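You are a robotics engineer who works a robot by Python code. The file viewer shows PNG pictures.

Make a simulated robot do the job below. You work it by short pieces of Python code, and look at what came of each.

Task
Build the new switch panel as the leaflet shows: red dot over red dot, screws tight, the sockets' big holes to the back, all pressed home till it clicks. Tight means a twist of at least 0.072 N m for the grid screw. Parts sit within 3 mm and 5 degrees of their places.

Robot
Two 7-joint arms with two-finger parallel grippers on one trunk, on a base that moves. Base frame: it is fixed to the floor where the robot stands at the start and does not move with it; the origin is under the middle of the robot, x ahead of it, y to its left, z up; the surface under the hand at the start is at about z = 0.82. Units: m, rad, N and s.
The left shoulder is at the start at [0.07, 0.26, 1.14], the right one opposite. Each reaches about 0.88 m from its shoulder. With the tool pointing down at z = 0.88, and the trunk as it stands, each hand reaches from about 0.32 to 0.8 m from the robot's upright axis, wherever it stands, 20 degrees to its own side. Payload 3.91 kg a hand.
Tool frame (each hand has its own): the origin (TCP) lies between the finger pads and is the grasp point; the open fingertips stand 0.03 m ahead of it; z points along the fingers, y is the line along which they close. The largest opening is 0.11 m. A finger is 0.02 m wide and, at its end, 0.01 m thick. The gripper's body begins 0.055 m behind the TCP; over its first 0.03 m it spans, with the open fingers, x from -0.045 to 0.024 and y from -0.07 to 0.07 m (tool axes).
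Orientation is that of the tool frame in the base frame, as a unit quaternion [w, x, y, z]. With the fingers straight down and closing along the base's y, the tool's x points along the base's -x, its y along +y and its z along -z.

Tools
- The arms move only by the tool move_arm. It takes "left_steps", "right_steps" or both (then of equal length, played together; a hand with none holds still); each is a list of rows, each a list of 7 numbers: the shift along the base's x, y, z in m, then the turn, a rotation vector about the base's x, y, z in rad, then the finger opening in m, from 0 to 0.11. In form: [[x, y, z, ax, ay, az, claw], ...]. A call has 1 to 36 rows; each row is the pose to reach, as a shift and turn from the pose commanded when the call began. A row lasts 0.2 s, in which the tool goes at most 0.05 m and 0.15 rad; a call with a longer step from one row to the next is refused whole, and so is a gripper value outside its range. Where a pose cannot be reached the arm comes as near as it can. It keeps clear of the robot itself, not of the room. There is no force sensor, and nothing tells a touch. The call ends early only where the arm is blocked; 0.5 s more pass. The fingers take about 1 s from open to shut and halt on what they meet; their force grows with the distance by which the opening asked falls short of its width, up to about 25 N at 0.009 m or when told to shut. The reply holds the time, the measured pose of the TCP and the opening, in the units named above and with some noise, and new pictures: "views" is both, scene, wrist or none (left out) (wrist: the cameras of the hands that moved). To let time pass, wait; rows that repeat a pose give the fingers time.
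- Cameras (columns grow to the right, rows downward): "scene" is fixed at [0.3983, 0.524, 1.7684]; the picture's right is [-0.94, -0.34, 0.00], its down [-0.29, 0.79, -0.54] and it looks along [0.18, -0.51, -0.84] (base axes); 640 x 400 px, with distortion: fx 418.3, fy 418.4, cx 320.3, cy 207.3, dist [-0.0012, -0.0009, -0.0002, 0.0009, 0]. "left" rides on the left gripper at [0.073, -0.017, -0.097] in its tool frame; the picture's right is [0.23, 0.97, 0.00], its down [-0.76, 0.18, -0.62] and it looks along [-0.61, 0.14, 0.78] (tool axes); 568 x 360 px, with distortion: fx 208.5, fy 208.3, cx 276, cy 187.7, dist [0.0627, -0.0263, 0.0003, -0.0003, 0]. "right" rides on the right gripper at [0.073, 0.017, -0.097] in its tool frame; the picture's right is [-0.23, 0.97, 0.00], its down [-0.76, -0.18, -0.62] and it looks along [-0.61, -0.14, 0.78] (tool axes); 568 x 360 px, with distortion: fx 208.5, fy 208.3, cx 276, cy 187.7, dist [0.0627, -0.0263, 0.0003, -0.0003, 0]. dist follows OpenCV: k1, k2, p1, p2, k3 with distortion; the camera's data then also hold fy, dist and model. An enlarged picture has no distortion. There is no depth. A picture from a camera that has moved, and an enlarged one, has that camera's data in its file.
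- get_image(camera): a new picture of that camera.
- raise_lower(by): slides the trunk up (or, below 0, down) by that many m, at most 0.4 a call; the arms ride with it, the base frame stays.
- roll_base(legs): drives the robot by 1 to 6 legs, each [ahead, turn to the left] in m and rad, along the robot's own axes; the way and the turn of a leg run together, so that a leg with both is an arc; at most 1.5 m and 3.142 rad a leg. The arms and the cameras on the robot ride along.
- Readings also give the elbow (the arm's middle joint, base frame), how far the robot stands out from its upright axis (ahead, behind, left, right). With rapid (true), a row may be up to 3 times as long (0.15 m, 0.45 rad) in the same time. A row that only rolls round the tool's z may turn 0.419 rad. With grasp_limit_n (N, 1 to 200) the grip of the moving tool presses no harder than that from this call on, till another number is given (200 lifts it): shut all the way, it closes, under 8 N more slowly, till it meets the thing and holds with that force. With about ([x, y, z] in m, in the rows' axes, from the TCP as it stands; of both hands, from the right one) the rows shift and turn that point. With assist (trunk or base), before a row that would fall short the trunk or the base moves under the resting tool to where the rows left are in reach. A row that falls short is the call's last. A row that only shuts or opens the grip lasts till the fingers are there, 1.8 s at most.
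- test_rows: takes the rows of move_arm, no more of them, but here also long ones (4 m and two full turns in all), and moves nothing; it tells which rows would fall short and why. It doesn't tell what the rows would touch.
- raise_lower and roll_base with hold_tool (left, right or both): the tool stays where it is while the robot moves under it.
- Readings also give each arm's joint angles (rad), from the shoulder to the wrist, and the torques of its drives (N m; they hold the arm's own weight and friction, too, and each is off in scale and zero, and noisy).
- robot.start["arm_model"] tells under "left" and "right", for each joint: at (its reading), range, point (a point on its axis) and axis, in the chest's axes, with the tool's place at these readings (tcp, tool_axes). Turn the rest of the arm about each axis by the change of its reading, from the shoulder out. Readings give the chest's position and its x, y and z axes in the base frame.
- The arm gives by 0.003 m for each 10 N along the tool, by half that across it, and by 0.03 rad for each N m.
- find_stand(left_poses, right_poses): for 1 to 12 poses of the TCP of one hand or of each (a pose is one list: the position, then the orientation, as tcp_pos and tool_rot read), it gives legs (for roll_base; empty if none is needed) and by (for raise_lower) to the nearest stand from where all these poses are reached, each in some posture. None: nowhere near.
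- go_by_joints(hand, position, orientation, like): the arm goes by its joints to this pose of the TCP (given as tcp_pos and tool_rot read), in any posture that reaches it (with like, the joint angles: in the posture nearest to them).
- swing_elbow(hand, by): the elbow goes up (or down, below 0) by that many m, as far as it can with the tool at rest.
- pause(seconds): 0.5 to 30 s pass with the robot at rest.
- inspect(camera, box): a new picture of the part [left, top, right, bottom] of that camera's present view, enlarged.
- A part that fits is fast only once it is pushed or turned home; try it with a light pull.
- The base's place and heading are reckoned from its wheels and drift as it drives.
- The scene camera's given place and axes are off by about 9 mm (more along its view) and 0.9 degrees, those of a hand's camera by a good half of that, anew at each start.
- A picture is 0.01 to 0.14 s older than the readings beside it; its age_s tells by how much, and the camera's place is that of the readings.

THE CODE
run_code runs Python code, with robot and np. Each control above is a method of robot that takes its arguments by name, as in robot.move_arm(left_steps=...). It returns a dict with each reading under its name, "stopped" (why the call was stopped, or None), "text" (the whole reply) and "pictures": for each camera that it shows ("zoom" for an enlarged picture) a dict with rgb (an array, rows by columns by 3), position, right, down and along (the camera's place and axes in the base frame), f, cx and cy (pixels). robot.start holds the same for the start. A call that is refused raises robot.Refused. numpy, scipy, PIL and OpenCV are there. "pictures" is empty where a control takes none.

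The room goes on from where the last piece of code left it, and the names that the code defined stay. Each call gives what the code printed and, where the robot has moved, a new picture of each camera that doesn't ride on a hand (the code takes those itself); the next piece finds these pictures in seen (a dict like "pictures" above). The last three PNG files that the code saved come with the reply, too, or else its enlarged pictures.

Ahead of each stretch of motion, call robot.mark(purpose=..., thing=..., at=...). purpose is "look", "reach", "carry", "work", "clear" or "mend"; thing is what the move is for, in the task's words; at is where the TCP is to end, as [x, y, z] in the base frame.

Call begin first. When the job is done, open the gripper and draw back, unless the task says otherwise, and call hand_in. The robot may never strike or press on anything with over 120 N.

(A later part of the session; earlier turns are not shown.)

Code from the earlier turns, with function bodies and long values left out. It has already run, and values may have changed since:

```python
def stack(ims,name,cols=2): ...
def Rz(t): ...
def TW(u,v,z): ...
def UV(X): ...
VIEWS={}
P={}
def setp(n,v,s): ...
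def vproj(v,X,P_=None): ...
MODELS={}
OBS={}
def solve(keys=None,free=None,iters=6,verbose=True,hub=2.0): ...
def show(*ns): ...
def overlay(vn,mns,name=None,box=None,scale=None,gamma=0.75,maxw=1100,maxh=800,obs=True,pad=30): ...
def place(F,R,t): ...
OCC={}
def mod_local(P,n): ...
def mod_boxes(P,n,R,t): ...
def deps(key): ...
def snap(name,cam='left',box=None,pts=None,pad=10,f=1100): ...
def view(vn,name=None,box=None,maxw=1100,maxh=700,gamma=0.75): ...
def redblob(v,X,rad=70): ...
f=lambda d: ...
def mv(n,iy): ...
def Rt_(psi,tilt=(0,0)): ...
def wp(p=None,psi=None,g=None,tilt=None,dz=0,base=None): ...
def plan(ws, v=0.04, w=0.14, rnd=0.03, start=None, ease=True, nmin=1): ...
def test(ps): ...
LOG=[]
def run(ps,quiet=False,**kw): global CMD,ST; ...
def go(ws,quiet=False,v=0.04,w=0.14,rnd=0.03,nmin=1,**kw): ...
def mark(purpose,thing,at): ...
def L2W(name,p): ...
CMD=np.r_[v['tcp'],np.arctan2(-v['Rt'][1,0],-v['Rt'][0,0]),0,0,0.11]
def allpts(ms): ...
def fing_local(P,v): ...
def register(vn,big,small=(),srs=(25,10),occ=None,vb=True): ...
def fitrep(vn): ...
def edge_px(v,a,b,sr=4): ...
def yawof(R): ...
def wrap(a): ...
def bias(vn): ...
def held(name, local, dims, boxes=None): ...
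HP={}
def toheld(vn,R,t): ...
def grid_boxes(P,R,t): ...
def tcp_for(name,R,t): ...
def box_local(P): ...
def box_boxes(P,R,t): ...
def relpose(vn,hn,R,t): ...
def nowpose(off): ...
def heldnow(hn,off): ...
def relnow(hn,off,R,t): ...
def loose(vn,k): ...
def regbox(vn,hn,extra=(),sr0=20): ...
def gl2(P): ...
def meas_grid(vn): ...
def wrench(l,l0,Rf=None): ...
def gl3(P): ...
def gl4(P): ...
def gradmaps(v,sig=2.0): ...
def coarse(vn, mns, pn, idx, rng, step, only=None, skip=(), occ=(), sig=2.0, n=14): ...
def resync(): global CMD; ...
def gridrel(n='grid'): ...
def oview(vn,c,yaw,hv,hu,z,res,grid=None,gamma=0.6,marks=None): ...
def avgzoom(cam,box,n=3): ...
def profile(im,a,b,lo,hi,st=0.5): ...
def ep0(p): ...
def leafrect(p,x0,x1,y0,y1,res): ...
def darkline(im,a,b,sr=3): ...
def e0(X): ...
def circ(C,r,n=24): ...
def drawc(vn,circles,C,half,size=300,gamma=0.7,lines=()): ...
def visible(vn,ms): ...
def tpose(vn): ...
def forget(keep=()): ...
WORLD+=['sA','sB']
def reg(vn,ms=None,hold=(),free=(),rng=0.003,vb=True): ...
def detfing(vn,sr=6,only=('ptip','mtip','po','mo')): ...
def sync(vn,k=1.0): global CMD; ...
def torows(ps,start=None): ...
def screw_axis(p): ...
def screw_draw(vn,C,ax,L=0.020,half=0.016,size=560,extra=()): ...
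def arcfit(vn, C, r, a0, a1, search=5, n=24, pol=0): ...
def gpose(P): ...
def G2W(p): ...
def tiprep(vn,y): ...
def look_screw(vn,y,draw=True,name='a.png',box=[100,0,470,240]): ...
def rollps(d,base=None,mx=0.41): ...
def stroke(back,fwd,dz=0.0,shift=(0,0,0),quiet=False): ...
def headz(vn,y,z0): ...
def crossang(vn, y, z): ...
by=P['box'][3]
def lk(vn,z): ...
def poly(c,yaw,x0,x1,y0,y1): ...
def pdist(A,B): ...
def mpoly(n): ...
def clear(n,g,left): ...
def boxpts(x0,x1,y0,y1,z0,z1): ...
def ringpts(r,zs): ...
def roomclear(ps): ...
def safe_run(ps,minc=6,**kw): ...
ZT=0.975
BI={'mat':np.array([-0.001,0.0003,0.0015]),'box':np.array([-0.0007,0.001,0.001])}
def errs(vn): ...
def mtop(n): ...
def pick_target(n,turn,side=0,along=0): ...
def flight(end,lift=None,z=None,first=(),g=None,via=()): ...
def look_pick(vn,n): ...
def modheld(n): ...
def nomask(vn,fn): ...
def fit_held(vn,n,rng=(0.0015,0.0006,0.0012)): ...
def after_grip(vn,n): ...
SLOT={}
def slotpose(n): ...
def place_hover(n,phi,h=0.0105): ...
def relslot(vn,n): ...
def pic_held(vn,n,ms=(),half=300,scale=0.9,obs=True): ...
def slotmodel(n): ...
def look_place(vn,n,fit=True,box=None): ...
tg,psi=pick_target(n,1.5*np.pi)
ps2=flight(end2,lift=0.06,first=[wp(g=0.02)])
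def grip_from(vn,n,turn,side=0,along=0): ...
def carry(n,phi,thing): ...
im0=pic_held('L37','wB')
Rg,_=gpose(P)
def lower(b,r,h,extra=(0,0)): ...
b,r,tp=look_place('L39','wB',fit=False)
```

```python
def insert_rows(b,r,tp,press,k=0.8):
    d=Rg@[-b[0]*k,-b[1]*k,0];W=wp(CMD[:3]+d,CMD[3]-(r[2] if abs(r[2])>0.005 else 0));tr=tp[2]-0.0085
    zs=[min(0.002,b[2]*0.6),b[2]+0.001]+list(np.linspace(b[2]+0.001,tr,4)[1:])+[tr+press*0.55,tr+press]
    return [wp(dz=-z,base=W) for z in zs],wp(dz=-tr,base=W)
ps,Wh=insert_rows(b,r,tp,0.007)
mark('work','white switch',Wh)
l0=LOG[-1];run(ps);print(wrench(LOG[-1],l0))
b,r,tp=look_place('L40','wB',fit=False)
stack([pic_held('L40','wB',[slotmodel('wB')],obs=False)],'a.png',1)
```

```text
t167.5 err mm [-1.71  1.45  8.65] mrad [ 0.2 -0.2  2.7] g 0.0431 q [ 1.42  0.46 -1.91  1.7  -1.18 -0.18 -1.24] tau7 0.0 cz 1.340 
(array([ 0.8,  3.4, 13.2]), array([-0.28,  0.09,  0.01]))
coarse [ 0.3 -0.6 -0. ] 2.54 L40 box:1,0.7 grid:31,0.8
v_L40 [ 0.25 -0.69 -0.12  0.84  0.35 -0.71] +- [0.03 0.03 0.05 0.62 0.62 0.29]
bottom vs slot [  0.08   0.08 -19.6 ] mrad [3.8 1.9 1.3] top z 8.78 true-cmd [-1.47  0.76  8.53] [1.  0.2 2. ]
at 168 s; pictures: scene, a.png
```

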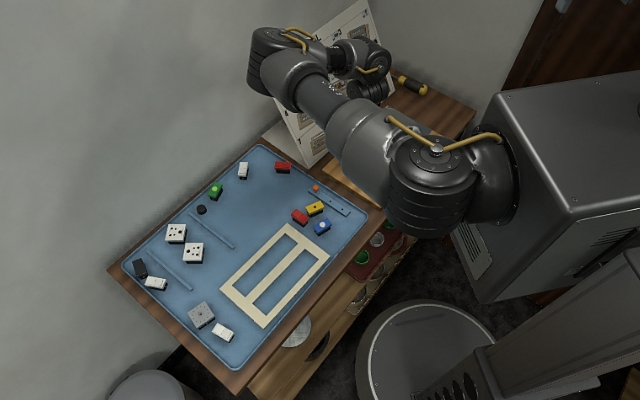

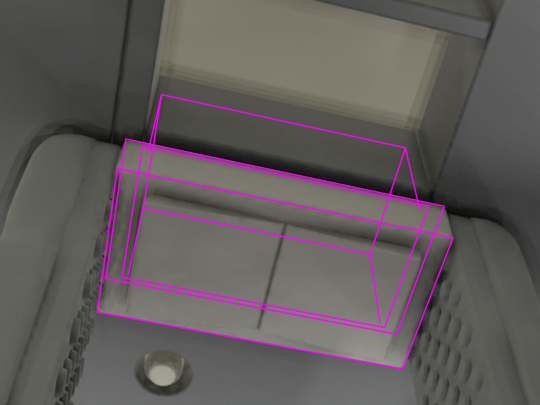

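```python
run([wp(dz=0.005),wp(dz=0.0085),wp(dz=0.0103)]);print(wrench(LOG[-1],l0))
b,r,tp=look_place('L41','wB',fit=False,box=[40,0,520,240])
stack([pic_held('L41','wB',[slotmodel('wB')],obs=False)],'a.png',1)
```

```text
t168.2 err mm [-1.62  1.46 -1.66] mrad [ 1.3 -0.1  2.7] g 0.0431 q [ 1.42  0.46 -1.91  1.71 -1.18 -0.18 -1.23] tau7 0.04 cz 1.340 
(array([-0.8, -2.8, -6.9]), array([ 0.56, -0.03, -0.03]))
coarse [-0.  -0.6 -0.3] 2.48 L41 box:1,0.8 grid:30,0.9
v_L41 [ 0.14 -0.75 -0.05  0.91 -0.25 -0.68] +- [0.03 0.03 0.05 0.63 0.63 0.32]
bottom vs slot [  0.08   0.09 -19.55] mrad [5.1 1.8 1.4] top z 8.83 true-cmd [-1.49  0.71 -1.72] [ 2.2 -0.3  2.1]
at 168 s; pictures: scene, a.png
```

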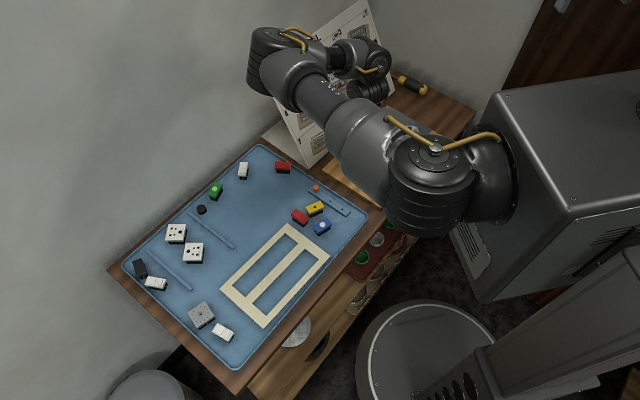

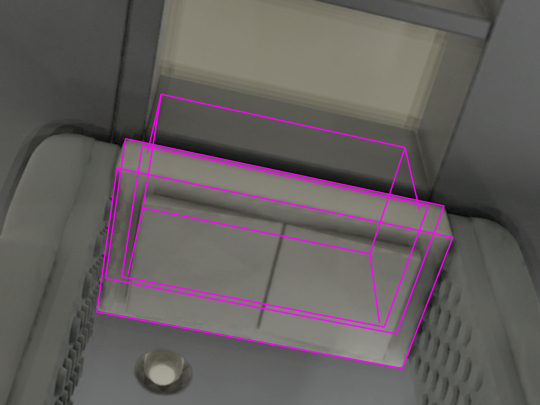

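```python
lib9=r'''
def addplaced(n,vn):
    R,t=slotpose(n);Rh,th=HP[n+'H'](P,VIEWS[vn]);d=R.T@(th-t);flip=np.pi if (R.T@Rh)[0,0]<0 else 0
    setp(n+'1',[0,0,d[2]],[0.00015,0.00015,0.0002])
    def ps_(P):
        R,t=slotpose_(P,n);return R@Rz(flip),t+R@P[n+'1']
    def loc(P): return {k:x for k,x in mod_local(P,n).items() if k[0]=='t'}
    MODELS[n+'1']=([n+'1','md','gr','box'],lambda P,v:place(loc(P),*ps_(P)));OCC[n+'1']=lambda P,v:mod_boxes(P,n,*ps_(P));WORLD.append(n+'1')
    for k in [k for k in OBS if k[1]==n+'H']: del OBS[k]
    print(n,'placed; top z %.2f'%(d[2]*1000),'turned' if flip else 'as modelled')
def slotpose_(P,n):
    x,y=SLOT[n];R,t=gpose(P);return R,R@[x,y,0]+t
def fetch(n,turn,thing,g=0.054,side=0,along=0,hover=True,tilt=(0,0),via=()):
    tg,psi=pick_target(n,turn,side,along)
    end=wp(tg+[0,0,0.016 if hover else 0]-BI['mat'],psi,g=g,tilt=tilt)
    mark('clear',PREV[0],CMD[:3]+[0,0,0.04]);first=[wp(dz=-0.002)] if False else []
    ps=flight(end,lift=0.05,first=[wp(g=0.054)],via=via)
    if not hover: ps=ps[:-1]+[wp(dz=0.001,base=end),end,wp(g=0.03,base=end)]
    mark('reach',thing,tg);PREV[0]=thing;safe_run(ps)
PREV=['white switch']
def grip_from(vn,n,turn,side=0,along=0):
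    R,t=tpose(vn);tg,psi=pick_target(n,turn,side,along);dpsi=wrap(psi-yawof(R))
    Wg=wp(CMD[:3]+tg-t,CMD[3]+(dpsi if abs(dpsi)>0.006 else 0));Wg[2]=tg[2]-0.0004;h=CMD[2]-Wg[2]
    run([wp(dz=h*0.72,base=Wg),wp(dz=h*0.36,base=Wg),wp(dz=h*0.1,base=Wg),Wg,wp(g=0.03,base=Wg)])
def seat(n,thing,b,r,tp,vn,k=0.8,press=0.008):
    Rg,_=gpose(P);d=Rg@[-b[0]*k,-b[1]*k,0];W=wp(CMD[:3]+d,CMD[3]-(r[2] if abs(r[2])>0.006 else 0));tr=tp[2]-0.0088
    zs=([b[2]*0.35,b[2]*0.75] if b[2]>0.005 else [b[2]*0.6])+list(np.linspace(b[2]+0.001,tr,4))+[tr+press*0.55,tr+press,tr+press]
    mark('work',thing,W[:3]-[0,0,tr]);l0=LOG[-1];run([wp(dz=-z,base=W) for z in zs]);f1=wrench(LOG[-1],l0)[0];e1=LOG[-1]['e'][2]
    if e1>press*1000+4.5: raise RuntimeError('stopped high: %.1f mm'%e1)
    run([wp(dz=-tr-0.003,base=W),wp(dz=-tr+0.001,base=W),wp(dz=-tr+0.003,base=W)]);print('press',f1,'pull',wrench(LOG[-1],l0)[0])
    b,r,tp=look_place(vn,n,fit=False,box=[40,0,520,240]);return b,r,tp
def settle(vn): R,t=tpose(vn);return t-CMD[:3]
'''
open('lib9.py','w').write(lib9); exec(lib9)
addplaced('wB','L41');BI['box']=np.array([-0.0015,0.0008,0.0012]);BI['mat']=np.array([-0.0009,0.0004,0.0008])
fetch('wC',np.pi/2,'white switch')
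look_pick('L42','wC')
R,t=tpose('L42');c=vproj(VIEWS['L42'],t+[0,0,-0.04]);overlay('L42',['wC0','reg0'],'a.png',box=[c[0]-600,c[1]-300,c[0]+400,c[1]+250],scale=0.6);
```

```text
wB placed; top z 8.83 as modelled
rows 20 clear (237, 88) t173.2 err mm [0.31 1.62 3.19] mrad [-1.4 -0.1 -2.2] g 0.0539 q [ 1.44  1.99 -2.32  1.96 -0.73 -0.24 -2.44] tau7 0.02 cz 1.340 
coarse [-0.3 -1.5 -0.6] 3.21 L42 cover0:2,3.0 wA0:3,0.5 reg0:9,0.8 wC0:8,0.6
v_L42 [-0.33 -1.49 -0.69 -0.25 -1.98 -1.37] +- [0.06 0.07 0.12 1.06 0.66 0.36]
module in tool [  0.25   1.01 -41.8 ] yaw -89.67 true-cmd [-0.02  0.13  2.5 ] [-1.7 -2.1 -3.6]
at 173 s; pictures: scene, a.png
```

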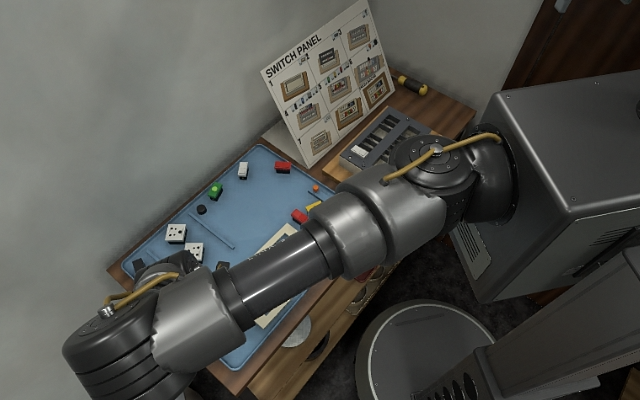

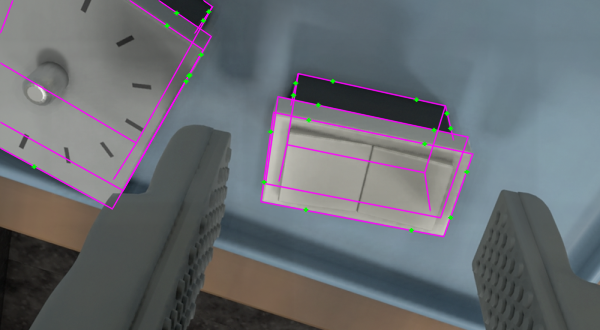

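```python
n='wC'
grip_from('L42',n,np.pi/2)
after_grip('L43',n)
carry(n,np.pi/2,'white switch')
b,r,tp=look_place('L44',n)
stack([pic_held('L44',n,[slotmodel(n)],scale=0.7)],'a.png',1)
```

```text
t174.8 err mm [-0.23  1.74  1.68] mrad [-2.8 -1.8 -1.4] g 0.043 q [ 1.47  1.95 -2.41  1.93 -0.66 -0.24 -2.44] tau7 -0.05 cz 1.340 
coarse [-0.6 -0.6 -0.9] 3.23 L43 cover0:2,0.2 reg0:9,0.7
v_L43 [-0.48 -0.65 -0.9   0.53  0.35 -0.46] +- [0.06 0.06 0.12 1.1  1.05 0.65]
true-cmd [-0.7   1.09  0.78] [-2.3 -1.4 -1.8] grip 0.043
held: coarse [-0.    0.15 -0.6 ] 2.76 ['tr', 'tl', 'ur', 'zr', 'e1', 'e2'] [ 0.4 -1.2  0.2  0.7 -0.2  0.3 -0.2 -0.1  0.3 -0.2 -0.  -0. ]
wCH [   -0.87     0.06   -24.91 -1569.75    -0.13    -0.46] +- [0.14 0.08 0.25 3.07 3.52 3.56]
rows 19 clear (237, 103) t179.1 err mm [-2.42  1.04  2.52] mrad [-4.3 -4.4  1.9] g 0.043 q [ 1.5   0.42 -1.91  1.7  -1.21 -0.12 -1.18] tau7 0.01 cz 1.342 
held: coarse [ 0.3   0.15 -0.6 ] 1.47 ['tr', 'tl', 'ur', 'zr', 'e1', 'e2'] [ 1.5  1.4  0.8  0.9 -0.5 -0.2 -0.2 -0.3  0.2 -0.1  0.3 -0.4]
wCH [   -0.89     0.06   -25.01 -1570.76    -0.07    -4.76] +- [0.11 0.07 0.19 2.58 3.33 2.71]
coarse [ 0.9 -0.6 -0.3] 2.32 L44 wCH:6,0.6 box:2,1.2 grid:36,0.6 redF0:1,2.7 wB1:1,0.5
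v_L44 [ 0.86 -0.39 -0.59 -0.6   2.45  2.19] +- [0.05 0.05 0.05 0.63 0.55 0.33]
bottom vs slot [ 0.19 -0.25 11.13] mrad [ 0.2 -2.4  3. ] top z 39.50 true-cmd [-1.56  0.65  1.92] [-4.8 -2.   4. ]
at 179 s; pictures: scene, a.png
```

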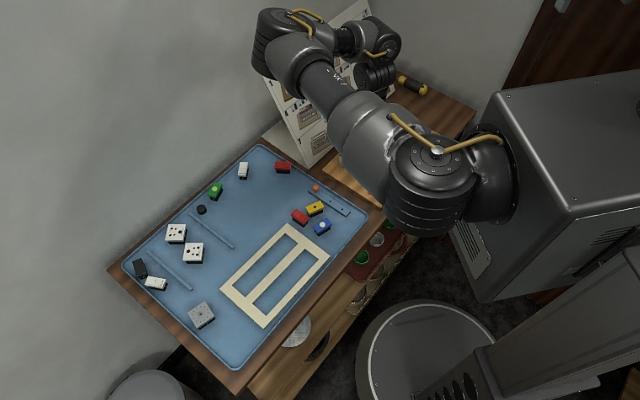

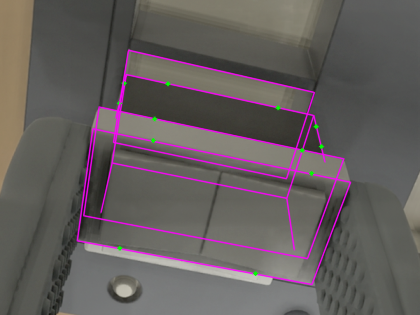

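```python
cnt=[44]
def vname(): cnt[0]+=1;return 'L%d'%cnt[0]
def finish(n,thing,b,r,tp,tol=0.0007,k=0.75):
    global Rg
    Rg,_=gpose(P)
    run(lower(b*[k,k,1],r,0.0026));vn=vname();b,r,tp=look_place(vn,n,fit=False,box=[40,0,520,240]);im=pic_held(vn,n,[slotmodel(n)],scale=0.6,obs=False);stack([im],'a.png',1)
    if max(abs(b[:2]))>tol+0.0005 or abs(r[2])>0.02: raise RuntimeError('too far off')
    vn=vname();b,r,tp=seat(n,thing,b,r,tp,vn)
    stack([im,pic_held(vn,n,[slotmodel(n)],scale=0.6,obs=False)],'a.png')
    if tp[2]>0.0098: raise RuntimeError('not fast')
    addplaced(n,vn);return vn
finish('wC','white switch',b,r,tp)
```

```text
t180.1 err mm [-0.91  1.06  0.18] mrad [-4.9 -2.4  2.8] g 0.043 q [ 1.48  0.42 -1.92  1.69 -1.2  -0.13 -1.2 ] tau7 -0.04 cz 1.342 
coarse [ 0.3 -0.   1.2] 2.35 L45 box:2,1.0 grid:36,0.7 wB1:2,0.6
v_L45 [ 0.22 -0.02  1.21  0.59  0.23  0.67] +- [0.04 0.05 0.05 0.62 0.58 0.33]
bottom vs slot [0.72 0.63 2.06] mrad [ 0.8 -2.4  2.4] top z 30.44 true-cmd [-0.69  1.05  1.39] [-4.3 -2.1  3.4]
t181.9 err mm [-1.43 -0.04  9.36] mrad [-4.6 -4.4  1.9] g 0.043 q [ 1.45  0.39 -1.96  1.64 -1.15 -0.14 -1.23] tau7 0.03 cz 1.342 
t182.7 err mm [-1.38 -0.07 -1.62] mrad [-2.9 -4.1  2.1] g 0.043 q [ 1.46  0.4  -1.95  1.65 -1.15 -0.15 -1.22] tau7 0.0 cz 1.340 
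press [ 1.4  2.  11.6] pull [ 1.3 -0.2 -6.7]
coarse [ 0.3  0.9 -0. ] 2.56 L46 box:1,1.2 grid:33,0.8 wB1:3,0.6
v_L46 [ 0.28  1.   -0.15  1.67  0.57  1.09] +- [0.03 0.04 0.04 0.61 0.51 0.31]
bottom vs slot [ -0.22   0.04 -19.74] mrad [ 4.1 -2.7  2.2] top z 8.63 true-cmd [-1.1   0.93 -1.77] [-1.2 -3.5  3.2]
wC placed; top z 8.63 as modelled
at 183 s; pictures: scene, a.png
```

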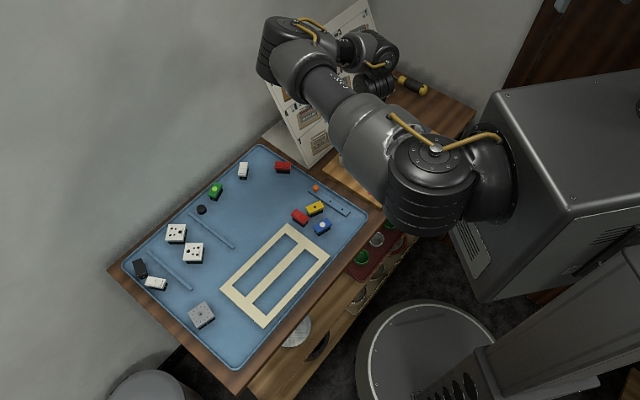

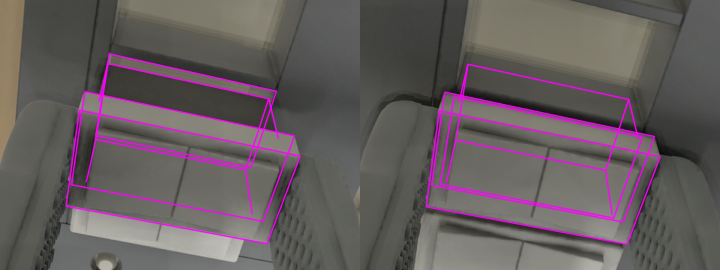

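```python
forget(keep=('S0','L0','L1','L46'))
def clear2(n,g,side,along,left):
    out=[]
    for s in(1,-1):
        F=poly(P[n+'0'],P[n+'0'][2],*sorted([s*g/2+along,s*(g/2+0.0105)+along]),-0.0102+side,0.0102+side)
        out+=[(round(pdist(F,mpoly(m)),1),m) for m in left if m!=n]
    return sorted(out)[0]
for n,o in(('wA','black'),('black','wA')):
    for side in(-0.005,-0.003,0,0.003,0.005): print(n,side,[clear2(n,g,side,al,[o]) for g,al in((0.054,0),(0.052,0),(0.054,-0.0015),(0.052,-0.001))])
```

```text
wA -0.005 [(-3.5, 'black'), (-2.8, 'black'), (-2.5, 'black'), (-2.2, 'black')]
wA -0.003 [(-1.9, 'black'), (-1.3, 'black'), (-1.0, 'black'), (-0.7, 'black')]
wA 0 [(0.5, 'black'), (1.1, 'black'), (1.4, 'black'), (1.7, 'black')]
wA 0.003 [(2.8, 'black'), (3.4, 'black'), (3.7, 'black'), (4.0, 'black')]
wA 0.005 [(4.4, 'black'), (5.0, 'black'), (5.3, 'black'), (5.6, 'black')]
black -0.005 [(-4.1, 'wA'), (-3.4, 'wA'), (-5.0, 'wA'), (-4.1, 'wA')]
black -0.003 [(-3.8, 'wA'), (-3.2, 'wA'), (-4.8, 'wA'), (-3.8, 'wA')]
black 0 [(-1.5, 'wA'), (-0.8, 'wA'), (-2.4, 'wA'), (-1.5, 'wA')]
black 0.003 [(0.9, 'wA'), (1.5, 'wA'), (-0.0, 'wA'), (0.9, 'wA')]
black 0.005 [(2.4, 'wA'), (3.1, 'wA'), (1.5, 'wA'), (2.4, 'wA')]
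at 183 s; pictures: none, as the robot has not moved
```

```python
SLOT['wA']=(0.034,0.0115);SLOT['wD']=(0.034,0.0345)
BI['box']=np.array([-0.0009,0.0010,0.0013]);BI['mat']=np.array([-0.0006,0.0006,0.0008])
DRIFT=np.array([0.0006,0.00055,0])
fetch('wA',np.pi/2,'white switch',g=0.052,side=0.003,along=-0.0003)
vn=vname();look_pick(vn,'wA')
R,t=tpose(vn);c=vproj(VIEWS[vn],t+[0,0,-0.04]);overlay(vn,['wA0','black0'],'a.png',box=[c[0]-600,c[1]-300,c[0]+400,c[1]+250],scale=0.55);
```

```text
rows 22 clear (64, 78) t187.9 err mm [-2.34 -0.61  1.01] mrad [-2.4 -0.8 -3. ] g 0.0528 q [ 1.26  1.56 -2.08  1.26 -0.77  0.22 -2.17] tau7 -0.06 cz 1.339 
coarse [ 0.3  1.2 -0. ] 2.58 L47 cover0:9,1.1 black0:8,0.8 wA0:8,0.6 reg0:5,0.7 s20:5,0.6
v_L47 [ 0.37  1.03  0.23  0.85 -0.89  0.23] +- [0.04 0.05 0.07 0.7  0.3  0.19]
module in tool [ -2.93  -1.67 -40.56] yaw -89.98 true-cmd [-1.97  0.42  1.25] [-1.5 -1.7 -2.8]
at 188 s; pictures: scene, a.png
```

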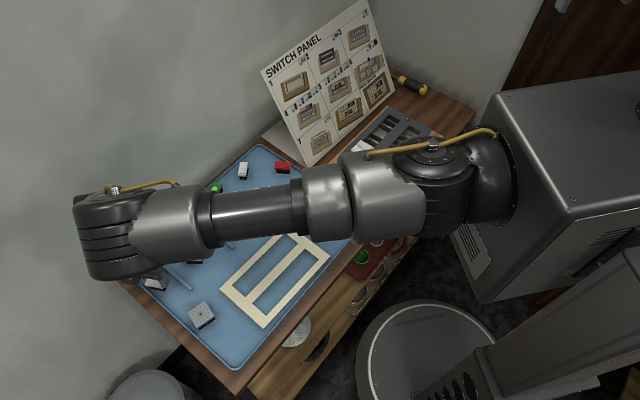

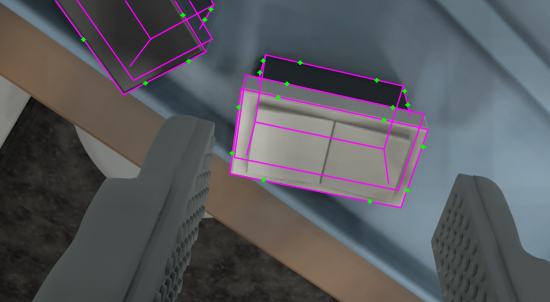

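```python
def deliver(n,thing,phi=np.pi/2):
    after_grip(vname(),n);carry(n,phi,thing)
    vn=vname();b,r,tp=look_place(vn,n);stack([pic_held(vn,n,[slotmodel(n)],scale=0.6)],'a.png',1)
    if max(abs(b[:2]))>0.003 or abs(r).max()>0.03: raise RuntimeError('check')
    vn=finish(n,thing,b+DRIFT,r,tp,k=0.9);forget(keep=('S0','L0','L1',vn))
grip_from(vn,'wA',np.pi/2,side=0.003,along=-0.0003)
deliver('wA','white switch')
```

```text
t189.8 err mm [-0.92 -1.11  0.48] mrad [-2.4 -1.9 -3.5] g 0.043 q [ 1.22  1.52 -2.11  1.23 -0.7   0.25 -2.14] tau7 -0.02 cz 1.339 
coarse [-0.6  1.5  0.9] 2.85 L48 cover0:2,1.0 black0:8,0.7 reg0:6,0.6 s20:6,1.3
v_L48 [-0.66  1.56  0.76  0.95  0.02  0.96] +- [0.04 0.04 0.07 0.76 0.52 0.25]
true-cmd [-1.57  0.45  1.25] [-1.4 -1.9 -2.5] grip 0.043
held: coarse [-0.15 -0.3   0.3 ] 2.59 ['tr', 'tl', 'ur', 'zr', 'e1', 'e2'] [-0.  -0.8  0.4  1.1 -0.5  0.4 -0.9 -0.4 -1.1 -0.8  0.8  0.6]
wAH [   -3.01    -0.18   -24.75 -1570.9     -0.24     0.25] +- [0.13 0.08 0.26 3.04 3.51 3.54]
rows 21 clear (62, 67) t194.3 err mm [-2.32  0.17  4.53] mrad [-3.9 -4.2 -1.1] g 0.0428 q [ 1.48  0.31 -1.87  1.54 -1.24 -0.08 -1.23] tau7 0.02 cz 1.341 
held: coarse [ 0.15 -0.15 -0.6 ] 1.44 ['tr', 'tl', 'ur', 'zr', 'e1', 'e2'] [ 1.7  1.4  0.3 -0.1 -0.5  0.1 -0.4 -0.1 -0.4 -0.3 -0.4 -0.7]
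wAH [   -3.04    -0.25   -24.82 -1572.18    -0.71    -4.6 ] +- [0.1  0.07 0.2  2.53 3.34 2.67]
coarse [ 1.5 -0.  -0.9] 2.48 L49 wAH:6,0.6 box:1,0.7 grid:31,0.5 wB1:3,0.2 wC1:3,1.3
v_L49 [ 1.34  0.23 -1.24 -0.08  0.23  0.85] +- [0.05 0.06 0.05 0.71 0.62 0.35]
bottom vs slot [ 0.49 -0.6  12.42] mrad [ 1.5 -4.7 -1.6] top z 40.80 true-cmd [-0.98  0.4   3.29] [-4.  -4.  -0.3]
t195.5 err mm [-1.05  1.51  2.29] mrad [-3.7 -5.8 -2.4] g 0.0428 q [ 1.47  0.3  -1.9   1.53 -1.21 -0.09 -1.24] tau7 -0.02 cz 1.341 
coarse [-0.3 -0.9 -0.6] 2.49 L50 box:1,0.7 grid:29,0.6 wB1:3,0.6 wC1:3,0.9
v_L50 [-0.28 -0.82 -0.76 -0.03  1.08  1.83] +- [0.04 0.05 0.05 0.69 0.58 0.36]
bottom vs slot [-0.9  -0.39  0.84] mrad [ 2.1 -5.3 -1.8] top z 29.21 true-cmd [-1.34  0.69  1.53] [-3.7 -4.8 -0.6]
t197.2 err mm [-1.48  1.07 10.72] mrad [-5.8 -4.2  0.1] g 0.0428 q [ 1.44  0.29 -1.92  1.48 -1.18 -0.1  -1.28] tau7 0.0 cz 1.340 
t198.0 err mm [-1.16  1.28  0.86] mrad [ 0.4 -1.4  0.1] g 0.0428 q [ 1.44  0.29 -1.92  1.48 -1.18 -0.1  -1.27] tau7 -0.05 cz 1.341 
press [ 1.7  2.4 14.4] pull [-0.1  0.7 -1.9]
coarse [ 0.3 -0.9 -2.1] 2.96 L51 box:1,0.9 grid:28,0.7 wB1:1,0.4 wC1:3,1.1
v_L51 [ 0.36 -0.91 -2.15 -0.76  1.15 -0.25] +- [0.03 0.04 0.04 0.62 0.52 0.34]
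bottom vs slot [  0.12  -0.12 -19.4 ] mrad [ 3.7  0.  -1.4] top z 8.98 true-cmd [-0.8   0.37 -1.29] [-0.3 -0.3 -0.1]
wA placed; top z 8.98 as modelled
at 198 s; pictures: scene, a.png
```

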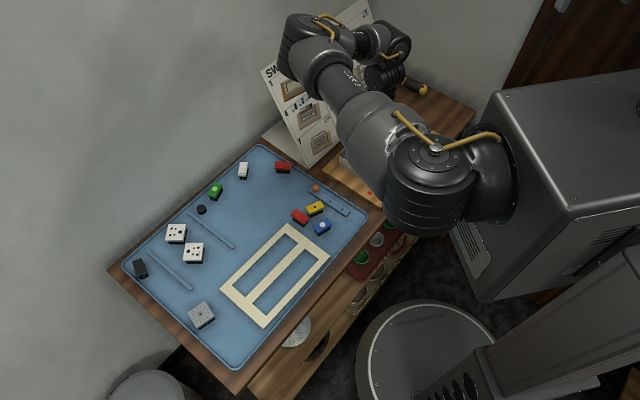

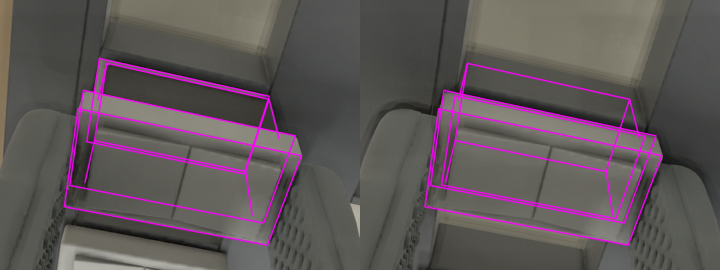

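```python
lib10=r'''
def flight(end,lift=0.05,z=None,first=(),via=(),tail=(0.011,0.006,0.002,0.0),top=0.018):
    z=z or ZT;st=first[-1] if first else CMD
    up=wp(np.r_[CMD[:2],max(CMD[2]+0.012,min(z,CMD[2]+lift))],g=st[6])
    over=wp(np.r_[end[:2],max(end[2]+top+0.008,0.925 if end[2]<0.92 else z)],base=end)
    ws=[up]+list(via);d=np.linalg.norm(over[:2]-up[:2]);u0,u1=UV(up)[0],UV(over)[0]
    if not via and over[2]<z-0.01 and d>0.15 and u0<0.1:
        k=min(0.8,max(0.3,(0.09-u0)/max(u1-u0,1e-3)));m=up+(over-up)*k;m[2]=max(up[2],0.95);ws.append(m)
    if not via and up[2]<z-0.01 and d>0.1 and u1<0.1:
        k=min(0.7,max(0.25,(u0-0.12)/max(u0-u1,1e-3)));m=up+(over-up)*k;m[2]=z;ws.append(m)
    ps=plan(ws+[over,wp(dz=top,base=end)],v=0.04,w=0.14,rnd=0.012,start=st,ease=True)
    return list(first)+ps+[wp(dz=h,base=end) for h in tail]
def fetch_rows(n,turn,g=0.056,side=0,along=0,hover=False,tilt=(0,0),via=()):
    tg,psi=pick_target(n,turn,side,along)
    end=wp(tg+[0,0,0.016 if hover else 0]-BI['mat'],psi,g=g,tilt=tilt)
    ps=flight(end,first=[wp(g=0.054)],via=via,top=0.008 if hover else 0.022,tail=(0.003,0) if hover else (0.012,0.005,0.001,0))
    return ps+([] if hover else [wp(g=0.03,base=end)]),tg
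def fetch(n,turn,thing,**kw):
    ps,tg=fetch_rows(n,turn,**kw);mark('reach',thing,tg);safe_run(ps)
def deliver(n,thing,phi=np.pi/2,gripped=True):
    if gripped: after_grip(vname(),n)
    end=place_hover(n,phi,0.003);end[6]=CMD[6];ps=flight(end,lift=0.045)
    mark('carry',thing,end[:3]-[0,0,0.0225]);safe_run(ps)
    vn=vname();b,r,tp=look_place(vn,n);im=pic_held(vn,n,[slotmodel(n)],scale=0.6);stack([im],'a.png',1)
    if max(abs(b[:2]))>0.003 or abs(r).max()>0.03 or b[2]<0.0008: raise RuntimeError('check')
    BI['box'][:2]=0.5*BI['box'][:2]+0.5*settle(vn)[:2]
    if max(abs(b[:2]))>0.0012:
        Rg,_=gpose(P);run([wp(CMD[:3]-Rg@[b[0],b[1],0]*0.85,dz=min(0,0.002-b[2]))]);vn=vname();b,r,tp=look_place(vn,n,fit=False,box=[40,0,520,240])
        if max(abs(b[:2]))>0.0012: raise RuntimeError('check 2')
    lag=settle(vn)[2]-BI['box'][2];b=b-[0,0,lag*0];tp=tp-[0,0,lag]
    vn=vname();b,r,tp=seat(n,thing,b,r,tp,vn)
    stack([im,pic_held(vn,n,[slotmodel(n)],scale=0.6,obs=False)],'a.png')
    if tp[2]>0.0098: raise RuntimeError('not fast')
    addplaced(n,vn);forget(keep=('S0','L0','L1',vn))
def seat(n,thing,b,r,tp,vn,k=0.85,press=0.008):
    Rg,_=gpose(P);d=Rg@[-b[0]*k,-b[1]*k,0];W=wp(CMD[:3]+d,CMD[3]-(r[2] if abs(r[2])>0.006 else 0));tr=tp[2]-0.0088;h=tp[2]-P['md'][5]
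    zs=[max(0,h-0.002)*0.5,max(h-0.0003,0)]+list(np.linspace(h+0.003,tr,3))+[tr+press*0.55,tr+press,tr+press]
    mark('work',thing,W[:3]-[0,0,tr]);l0=LOG[-1];run([wp(dz=-z,base=W) for z in zs]);f1=wrench(LOG[-1],l0)[0];e1=LOG[-1]['e'][2]
    if e1>press*1000+5: raise RuntimeError('stopped high: %.1f mm'%e1)
    run([wp(dz=-tr-0.003,base=W),wp(dz=-tr+0.001,base=W),wp(dz=-tr+0.0032,base=W)]);print('press',f1,'pull',wrench(LOG[-1],l0)[0])
    b,r,tp=look_place(vn,n,fit=False,box=[40,0,520,240]);return b,r,tp
'''
open('lib10.py','w').write(lib10); exec(lib10)
BI['box']=np.array([-0.0011,0.0008,0.0014]);BI['mat']=np.array([-0.0011,0.0008,0.0010])
for n in('wD','reg','blue','black'):
    for turn in(np.pi/2,1.5*np.pi):
        ps,tg=fetch_rows(n,turn);print(n,round(np.degrees(ps[-1][3]-by)),len(ps),roomclear(ps),test(ps)[:150])
```

```text
wD 36 19 (12, -2) every row is in reach
wD 216 25 (-13, 2) every row is in reach
reg 77 26 (212, 90) every row is in reach
reg 257 30 (187, 90) every row is in reach
blue 164 19 (235, 90) every row is in reach
blue 344 41 (209, 90) left hand would fall short: row 30, 31, 32, 33, 34, 35 (row 30: joint 5, 7 at its end (1 is at the shoulder); short by 0.01 m and 0.14 rad; another po
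black 67 27 (13, 57) left hand would fall short: row 20 (row 20: joint 3, 7 at its end (1 is at the shoulder); short by 0.009 m and 0.0 rad; another posture of the arm rea
black 247 29 (13, 53) every row is in reach
at 198 s; pictures: scene
```

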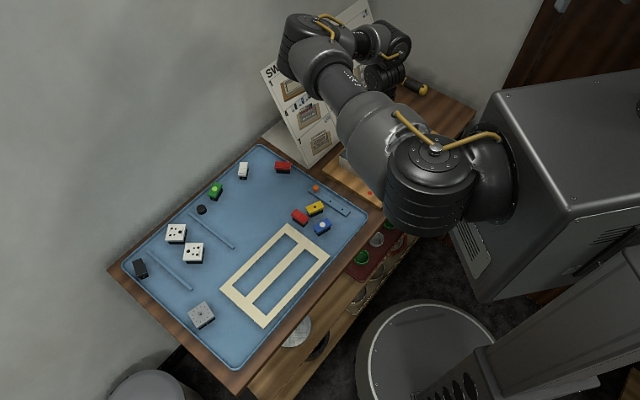

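```python
_flight=flight
def flight(end,**kw):
    ps=_flight(end,**kw)
    if roomclear(ps)[1]<25 and not kw.get('via'):
        a,b=UV(CMD),UV(end);far=a if a[1]>b[1] else b;vp=TW(max(0.175,min(far[0],0.22)),min(0.66,far[1]-0.08),0.965)
        k=np.linalg.norm(vp[:2]-CMD[:2]);k=k/(k+np.linalg.norm(vp[:2]-end[:2]));m=CMD+(end-CMD)*k;m[:3]=vp
        if end[6]>0.04: m[6]=end[6]
        kw=dict(kw,via=[m]);p2=_flight(end,**kw)
        if roomclear(p2)[1]>roomclear(ps)[1]: ps=p2
    return ps
fetch('wD',np.pi/2,'white switch')
deliver('wD','white switch')
```

```text
rows 21 clear (12, 39) t203.0 err mm [-1.77 -0.19  1.73] mrad [ 0.8 -4.6 -1.1] g 0.043 q [ 1.42  0.84 -2.13  1.15 -0.91  0.16 -3.01] tau7 -0.02 cz 1.337 
coarse [-2.1 -1.8  2.1] 2.22 L52 s20:1,0.1
v_L52 [-0.14 -0.05 -0.15 -0.24  0.04  0.2 ] +- [0.42 0.49 0.4  1.1  1.2  1.13]
true-cmd [-1.91 -0.24  1.58] [ 0.5 -4.6 -0.9] grip 0.043
held: coarse [-0.15 -0.15  0.45] 2.48 ['tr', 'tl', 'ur', 'zr', 'e1', 'e2'] [ 0.5 -1.1 -0.2  0.4 -0.2  0.5 -0.2 -0.1  0.8 -1.3  0.1  0.1]
wDH [    1.05     0.01   -24.61 -1569.63    -0.95     6.37] +- [0.14 0.08 0.25 3.15 3.48 3.59]
rows 18 clear (12, 39) t206.9 err mm [-1.05 -0.29  2.03] mrad [ 1.  -5.1  2.2] g 0.0428 q [ 1.48  0.35 -1.89  1.6  -1.22 -0.1  -1.22] tau7 -0.05 cz 1.337 
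held: coarse [ 0.15 -0.3  -0.45] 1.48 ['tr', 'tl', 'ur', 'zr', 'e1', 'e2'] [ 1.5  0.8  1.   1.3 -0.4 -0.   0.1 -0.6  0.5 -1.1 -0.1 -0.9]
wDH [    1.07     0.     -24.79 -1570.42    -1.59     2.84] +- [0.11 0.07 0.2  2.66 3.35 2.71]
coarse [-0.   0.9 -0.3] 2.22 L53 wDH:6,1.0 box:1,0.7 grid:30,0.5 wB1:3,0.3 wC1:2,2.0 wA1:4,1.7
v_L53 [-0.1   0.95 -0.54 -0.47  1.44  1.24] +- [0.04 0.05 0.05 0.65 0.58 0.34]
bottom vs slot [ 0.24 -0.12  2.91] mrad [-1.8 -3.7  2.7] top z 31.28 true-cmd [-1.14  0.65  1.48] [ 0.6 -3.6  3.4]
t208.7 err mm [-1.42  0.91 10.05] mrad [ 2.8 -4.6  2. ] g 0.0428 q [ 1.44  0.34 -1.91  1.55 -1.19 -0.12 -1.26] tau7 0.03 cz 1.337 
t209.5 err mm [-2.38  1.01 -1.68] mrad [ 2.7 -1.4  2.7] g 0.0428 q [ 1.44  0.34 -1.9   1.56 -1.19 -0.12 -1.25] tau7 -0.06 cz 1.336 
press [ 1.7  1.3 13. ] pull [-0.5 -3.  -8. ]
coarse [ 1.2 -0.3 -0.3] 2.37 L54 box:1,0.9 grid:26,0.7 wB1:3,0.6 wC1:3,1.4 wA1:4,2.2
v_L54 [ 1.26 -0.38 -0.35  0.54 -0.37 -0.15] +- [0.03 0.04 0.04 0.64 0.52 0.34]
bottom vs slot [ -0.1    0.05 -19.8 ] mrad [ 0.1 -1.1  1.8] top z 8.57 true-cmd [-1.12  0.63 -2.03] [ 3.2 -1.8  2.6]
wD placed; top z 8.57 as modelled
at 210 s; pictures: scene, a.png
```

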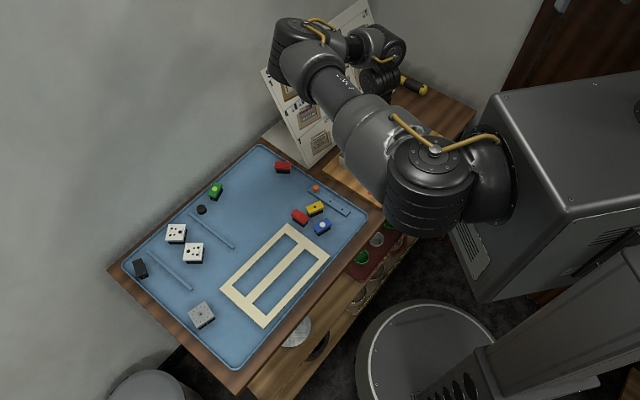

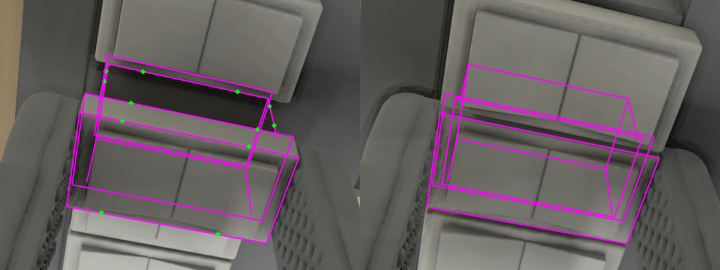

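```python
fetch('reg',np.pi/2,'regulator',g=0.058)
deliver('reg','regulator')
```

```text
rows 25 clear (212, 90) t215.6 err mm [-0.18  1.36  0.74] mrad [-3.2 -2.7  2.4] g 0.0428 q [ 1.24  1.77 -2.24  1.76 -0.57 -0.09 -2.77] tau7 -0.05 cz 1.343 
coarse [-2.1 -0.6  0.6] 4.22 L55 cover0:1,2.5 black0:2,0.8
v_L55 [-1.3  -0.79  0.16 -0.25  0.19  1.42] +- [0.31 0.1  0.3  1.19 1.11 0.61]
true-cmd [-1.48  0.56  0.9 ] [-3.5 -2.5  3.9] grip 0.0428
held: coarse [-0.3 -0.   0.3] 2.61 ['tf', 'tb', 'tr', 'tl', 'ur', 'zr', 'e1', 'e2'] [-0.2 -0.2  0.8  0.8  0.7 -1.  -0.5  0.3 -0.1  0.6 -0.2  0.3  2.  -0.3 -0.1 -0.1]
regH [    0.19    -0.04   -23.68 -1569.99     1.59    -0.36] +- [0.08 0.06 0.17 2.79 3.06 2.77]
rows 24 clear (212, 99) t220.9 err mm [-0.95  1.72  0.93] mrad [-4.1 -5.7 -1.4] g 0.0428 q [ 1.48  0.2  -1.93  1.37 -1.19 -0.02 -1.28] tau7 0.01 cz 1.341 
held: coarse [-0.15 -0.15  0.15] 1.48 ['tf', 'tb', 'tr', 'tl', 'ur', 'zr', 'e1', 'e2'] [-0.5 -0.5  0.5  0.5  2.   1.7  0.8  1.4 -0.4  0.4 -0.3  0.1 -1.4 -2.3  1.   1. ]
regH [    0.06    -0.09   -23.58 -1569.93     2.61    -1.79] +- [0.06 0.05 0.13 2.27 2.73 2.15]
coarse [-0.3 -1.2  0.3] 2.16 L56 regH:8,1.0 box:1,1.1 grid:23,0.8 wC1:3,0.9 wA1:2,1.7 wD1:2,2.7
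v_L56 [-0.32 -1.21  0.44 -0.   -0.4   0.19] +- [0.05 0.05 0.06 0.78 0.66 0.35]
bottom vs slot [ 0.28 -0.42  3.07] mrad [-0.6 -3.4 -1.1] top z 31.44 true-cmd [-1.28  0.51  1.36] [-4.1 -6.1 -1.2]
t222.6 err mm [-1.22  0.76  9.26] mrad [-5.8 -3.2  0.3] g 0.0428 q [ 1.44  0.18 -1.94  1.32 -1.15 -0.03 -1.32] tau7 0.01 cz 1.343 
t223.4 err mm [-1.22  0.81 -1.9 ] mrad [-5.2 -2.8 -0.1] g 0.0428 q [ 1.44  0.19 -1.94  1.33 -1.16 -0.04 -1.31] tau7 -0.03 cz 1.340 
press [ 1.6  2.8 17.5] pull [ 0.8 -2.5 -3.7]
coarse [ 0.3 -0.6  0.6] 2.31 L57 box:1,1.0 grid:21,0.9 wA1:3,1.2 wD1:2,2.9
v_L57 [ 0.26 -0.59  0.59  1.31 -1.   -0.15] +- [0.03 0.04 0.05 0.74 0.58 0.36]
bottom vs slot [  0.3   -0.27 -19.09] mrad [-1.2 -1.2 -0.2] top z 9.28 true-cmd [-0.96  0.22 -1.32] [-3.9 -3.8 -0.3]
reg placed; top z 9.28 as modelled
at 223 s; pictures: scene, a.png
```

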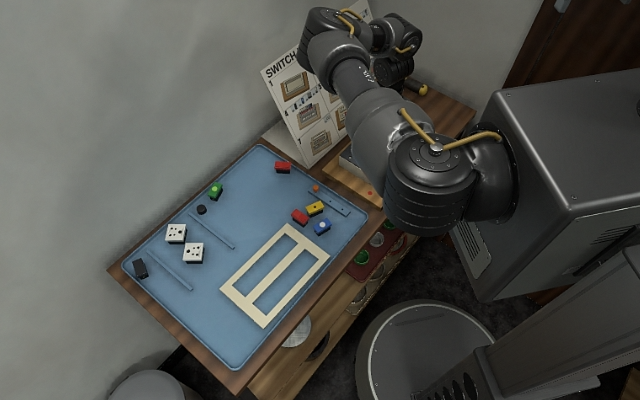

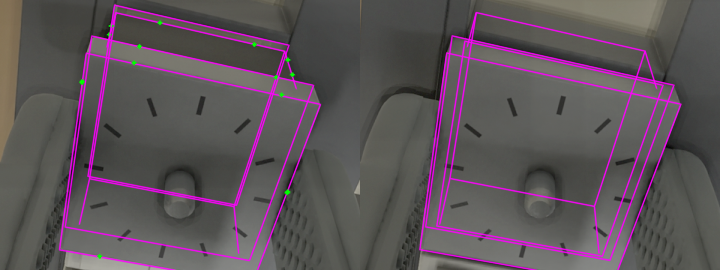

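```python
fetch('blue',np.pi/2,'blue module',g=0.058)
deliver('blue','blue module')
```

```text
rows 19 clear (235, 90) t228.5 err mm [-2.79  0.8   2.37] mrad [ 2.  -2.7 -1. ] g 0.0428 q [ 1.24  0.95 -2.03  2.18 -1.04 -0.56 -0.04] tau7 -0.02 cz 1.341 
coarse [ 1.2 -0.3 -0.3] 2.44 L58 box:3,1.2 cover0:6,0.4 redN0:5,1.7 yel0:5,1.8
v_L58 [ 1.06 -0.28 -0.49 -0.01  0.07 -0.03] +- [0.04 0.03 0.05 0.47 0.63 0.24]
true-cmd [-1.73  0.52  1.88] [ 1.9 -2.6 -1. ] grip 0.0428
held: coarse [ 0.3  -0.15 -0.45] 1.82 ['tr', 'tl', 'ur', 'zr', 'e1', 'e2'] [ 1.7  1.5 -0.4 -0.7 -1.3 -1.   0.8  0.7  1.7 -0.3 -0.6 -0.8]
blueH [   -0.29    -0.12   -25.22 -1574.27    -1.59    -8.64] +- [0.15 0.09 0.26 3.53 3.52 4.02]
rows 17 clear (235, 101) t232.2 err mm [-0.85  0.99  3.11] mrad [ 0.1 -5.3  1.1] g 0.0428 q [ 1.55  0.08 -2.06  1.25 -1.09  0.13 -1.25] tau7 -0.04 cz 1.336 
held: coarse [ 0.15  0.   -0.15] 1.57 ['tr', 'tl', 'ur', 'zr', 'e1', 'e2'] [ 0.6 -0.3  0.2  0.  -1.3 -0.9 -0.4 -0.3 -0.4 -0.4 -0.1  0. ]
blueH [   -0.24    -0.14   -25.25 -1572.89    -1.49    -8.46] +- [0.11 0.07 0.19 2.7  3.33 2.82]
coarse [-0.9 -0.6 -1.8] 2.66 L59 blueH:6,0.5 box:4,0.6 grid:15,0.7 wA1:3,1.6 wD1:1,2.8 reg1:2,0.8
v_L59 [-1.04 -0.73 -1.65  0.19 -0.8   0.85] +- [0.06 0.06 0.06 0.68 0.67 0.36]
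bottom vs slot [-0.15 -0.14  3.04] mrad [10.1 -6.   3.3] top z 31.41 true-cmd [-1.88  0.26  1.47] [ 0.3 -6.1  2. ]
t233.9 err mm [-1.45 -0.21  8.67] mrad [-2.4 -5.2  2.7] g 0.0428 q [ 1.5   0.07 -2.08  1.19 -1.06  0.12 -1.28] tau7 -0.02 cz 1.337 
t234.8 err mm [-1.93  1.07  0.05] mrad [ 1.6 -3.   2.4] g 0.0428 q [ 1.51  0.07 -2.08  1.21 -1.07  0.11 -1.28] tau7 -0.09 cz 1.336 
press [ 2.3 -2.  13.3] pull [-0.8  0.1 -5.1]
coarse [ 0.9 -0.9 -1.8] 2.73 L60 box:4,0.6 grid:13,0.8 wA1:1,1.7 reg1:3,0.8
v_L60 [ 0.67 -0.75 -1.9  -0.15 -1.14  0.51] +- [0.04 0.04 0.05 0.65 0.62 0.34]
bottom vs slot [  0.39   0.25 -19.63] mrad [10.5 -3.8  4.3] top z 8.75 true-cmd [-1.27  0.32 -1.85] [ 1.4 -4.1  2.9]
blue placed; top z 8.75 as modelled
at 235 s; pictures: scene, a.png
```

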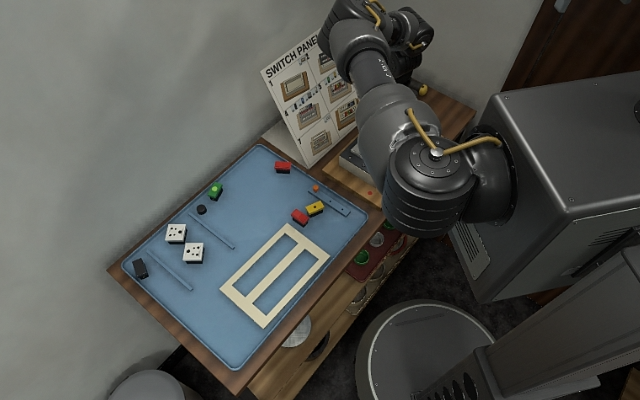

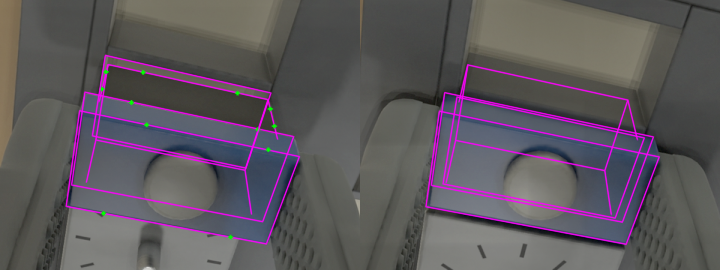

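```python
BI['box'][:2]=[-0.0014,0.0006]
fetch('black',1.5*np.pi,'black module',g=0.058)
deliver('black','black module')
```

```text
rows 29 clear (13, 43) t241.7 err mm [-0.85  1.39  0.21] mrad [-1.8  2.4 -1.9] g 0.0425 q [ 1.17  1.33 -2.11  0.88 -0.73  0.46  0.05] tau7 -0.03 cz 1.339 
no reg zero-size array to reduction operation maximum which has no identity
true-cmd [-2.05  0.49  1.41] [-1.8  2.4 -1.9] grip 0.0425
held: coarse [ 0.9  -0.   -0.15] 2.2 ['tr', 'tl', 'ul', 'zl', 'e0', 'e3'] [-0.8 -1.2  1.4  0.6 -0.8 -0.1  0.5  0.9  0.6  0.3  0.4 -2.1]
blackH [  -0.05    0.06  -24.55 1571.71   -0.55    6.11] +- [0.14 0.08 0.26 3.19 3.5  3.72]
rows 27 clear (13, 42) t247.5 err mm [-2.07  1.19  0.92] mrad [-1.7 -1.2 -0.2] g 0.0429 q [ 1.52  0.02 -2.06  1.11 -1.1   0.16 -1.32] tau7 0.02 cz 1.342 
held: coarse [ 0.15 -0.3  -0.3 ] 1.34 ['tr', 'tl', 'ul', 'zl', 'e0', 'e3'] [-0.5 -0.7 -2.9 -2.6  0.7  0.7  0.8  0.8  0.2 -0.7 -2.1 -1.8]
blackH [  -0.17   -0.09  -24.52 1570.33   -1.01   -1.59] +- [0.12 0.07 0.21 2.73 3.4  3.02]
coarse [ 1.8 -0.  -0. ] 2.21 L62 blackH:6,1.1 box:4,1.2 grid:8,1.0 wA1:1,0.9 reg1:4,1.9 blue1:2,0.5
v_L62 [ 1.73  0.01  0.15 -1.56 -0.72  0.25] +- [0.07 0.07 0.07 0.79 0.75 0.5 ]
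bottom vs slot [1.13 0.72 2.7 ] mrad [-1.5 -2.9 -1.3] top z 31.08 true-cmd [-0.34  1.2   1.07] [-3.3 -2.   0.1]
t249.2 err mm [-0.97  0.71  9.82] mrad [-2.2 -3.5  1.5] g 0.0429 q [ 1.48 -0.01 -2.09  1.04 -1.07  0.17 -1.35] tau7 0.03 cz 1.343 
t250.0 err mm [-0.85  1.33 -1.62] mrad [-0.  -2.9  1.9] g 0.0429 q [ 1.48 -0.   -2.08  1.06 -1.08  0.16 -1.34] tau7 -0.01 cz 1.342 
press [ 0.8  1.2 13.5] pull [ 0.9  0.6 -5.5]
coarse [-0.  -0.3 -0.3] 2.24 L63 box:4,0.7 grid:6,0.4 reg1:2,1.5 blue1:3,0.3
v_L63 [ 0.12 -0.43  0.01 -0.38  0.06 -0.39] +- [0.06 0.06 0.06 0.8  0.72 0.49]
bottom vs slot [ -0.14  -0.16 -19.39] mrad [ 1.5 -2.7  0.1] top z 8.98 true-cmd [-0.74  0.9  -1.62] [-0.4 -2.8  1.5]
black placed; top z 8.98 turned
at 250 s; pictures: scene, a.png
```

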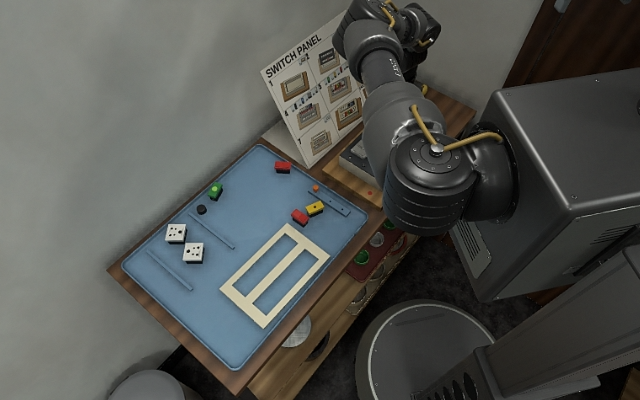

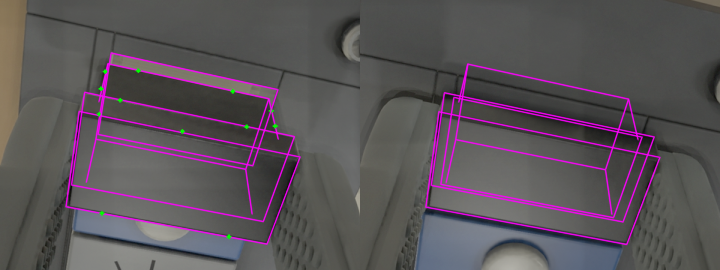

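```python
BI['box'][:2]=[-0.0011,0.0008]
for n,turns in(('s2',(0.5,)),('s1',(1.5,2.5)),('green',(0.5,2.5)),('redF',(0.5,1.5)),('redN',(0.5,)),('yel',(0.5,))):
    for turn in turns:
        ps,tg=fetch_rows(n,turn*np.pi,g=0.058);print(n,turn,round(np.degrees(ps[-1][3]-by)),len(ps),roomclear(ps),roomclear(ps[-1:]),test(ps)[:130])
```

```text
s2 0.5 130 26 (59, 56) (59, 306) every row is in reach
s1 1.5 129 26 (-15, 29) (-15, 296) every row is in reach
s1 2.5 309 37 (12, 35) (12, 318) every row is in reach
green 0.5 20 24 (3, 51) (3, 155) left hand would fall short: row 17, 18, 19, 20, 21, 22, 23, 24 (row 17: joint 3, 7 at its end (1 is at the shoulder); short by 0.0
green 2.5 380 46 (3, 53) (3, 155) every row is in reach
redF 0.5 125 19 (59, -28) (59, -28) every row is in reach
redF 1.5 305 36 (80, 7) (80, 7) every row is in reach
redN 0.5 90 20 (224, 90) (224, 117) every row is in reach
yel 0.5 156 19 (195, 76) (195, 76) every row is in reach
at 250 s; pictures: scene
```

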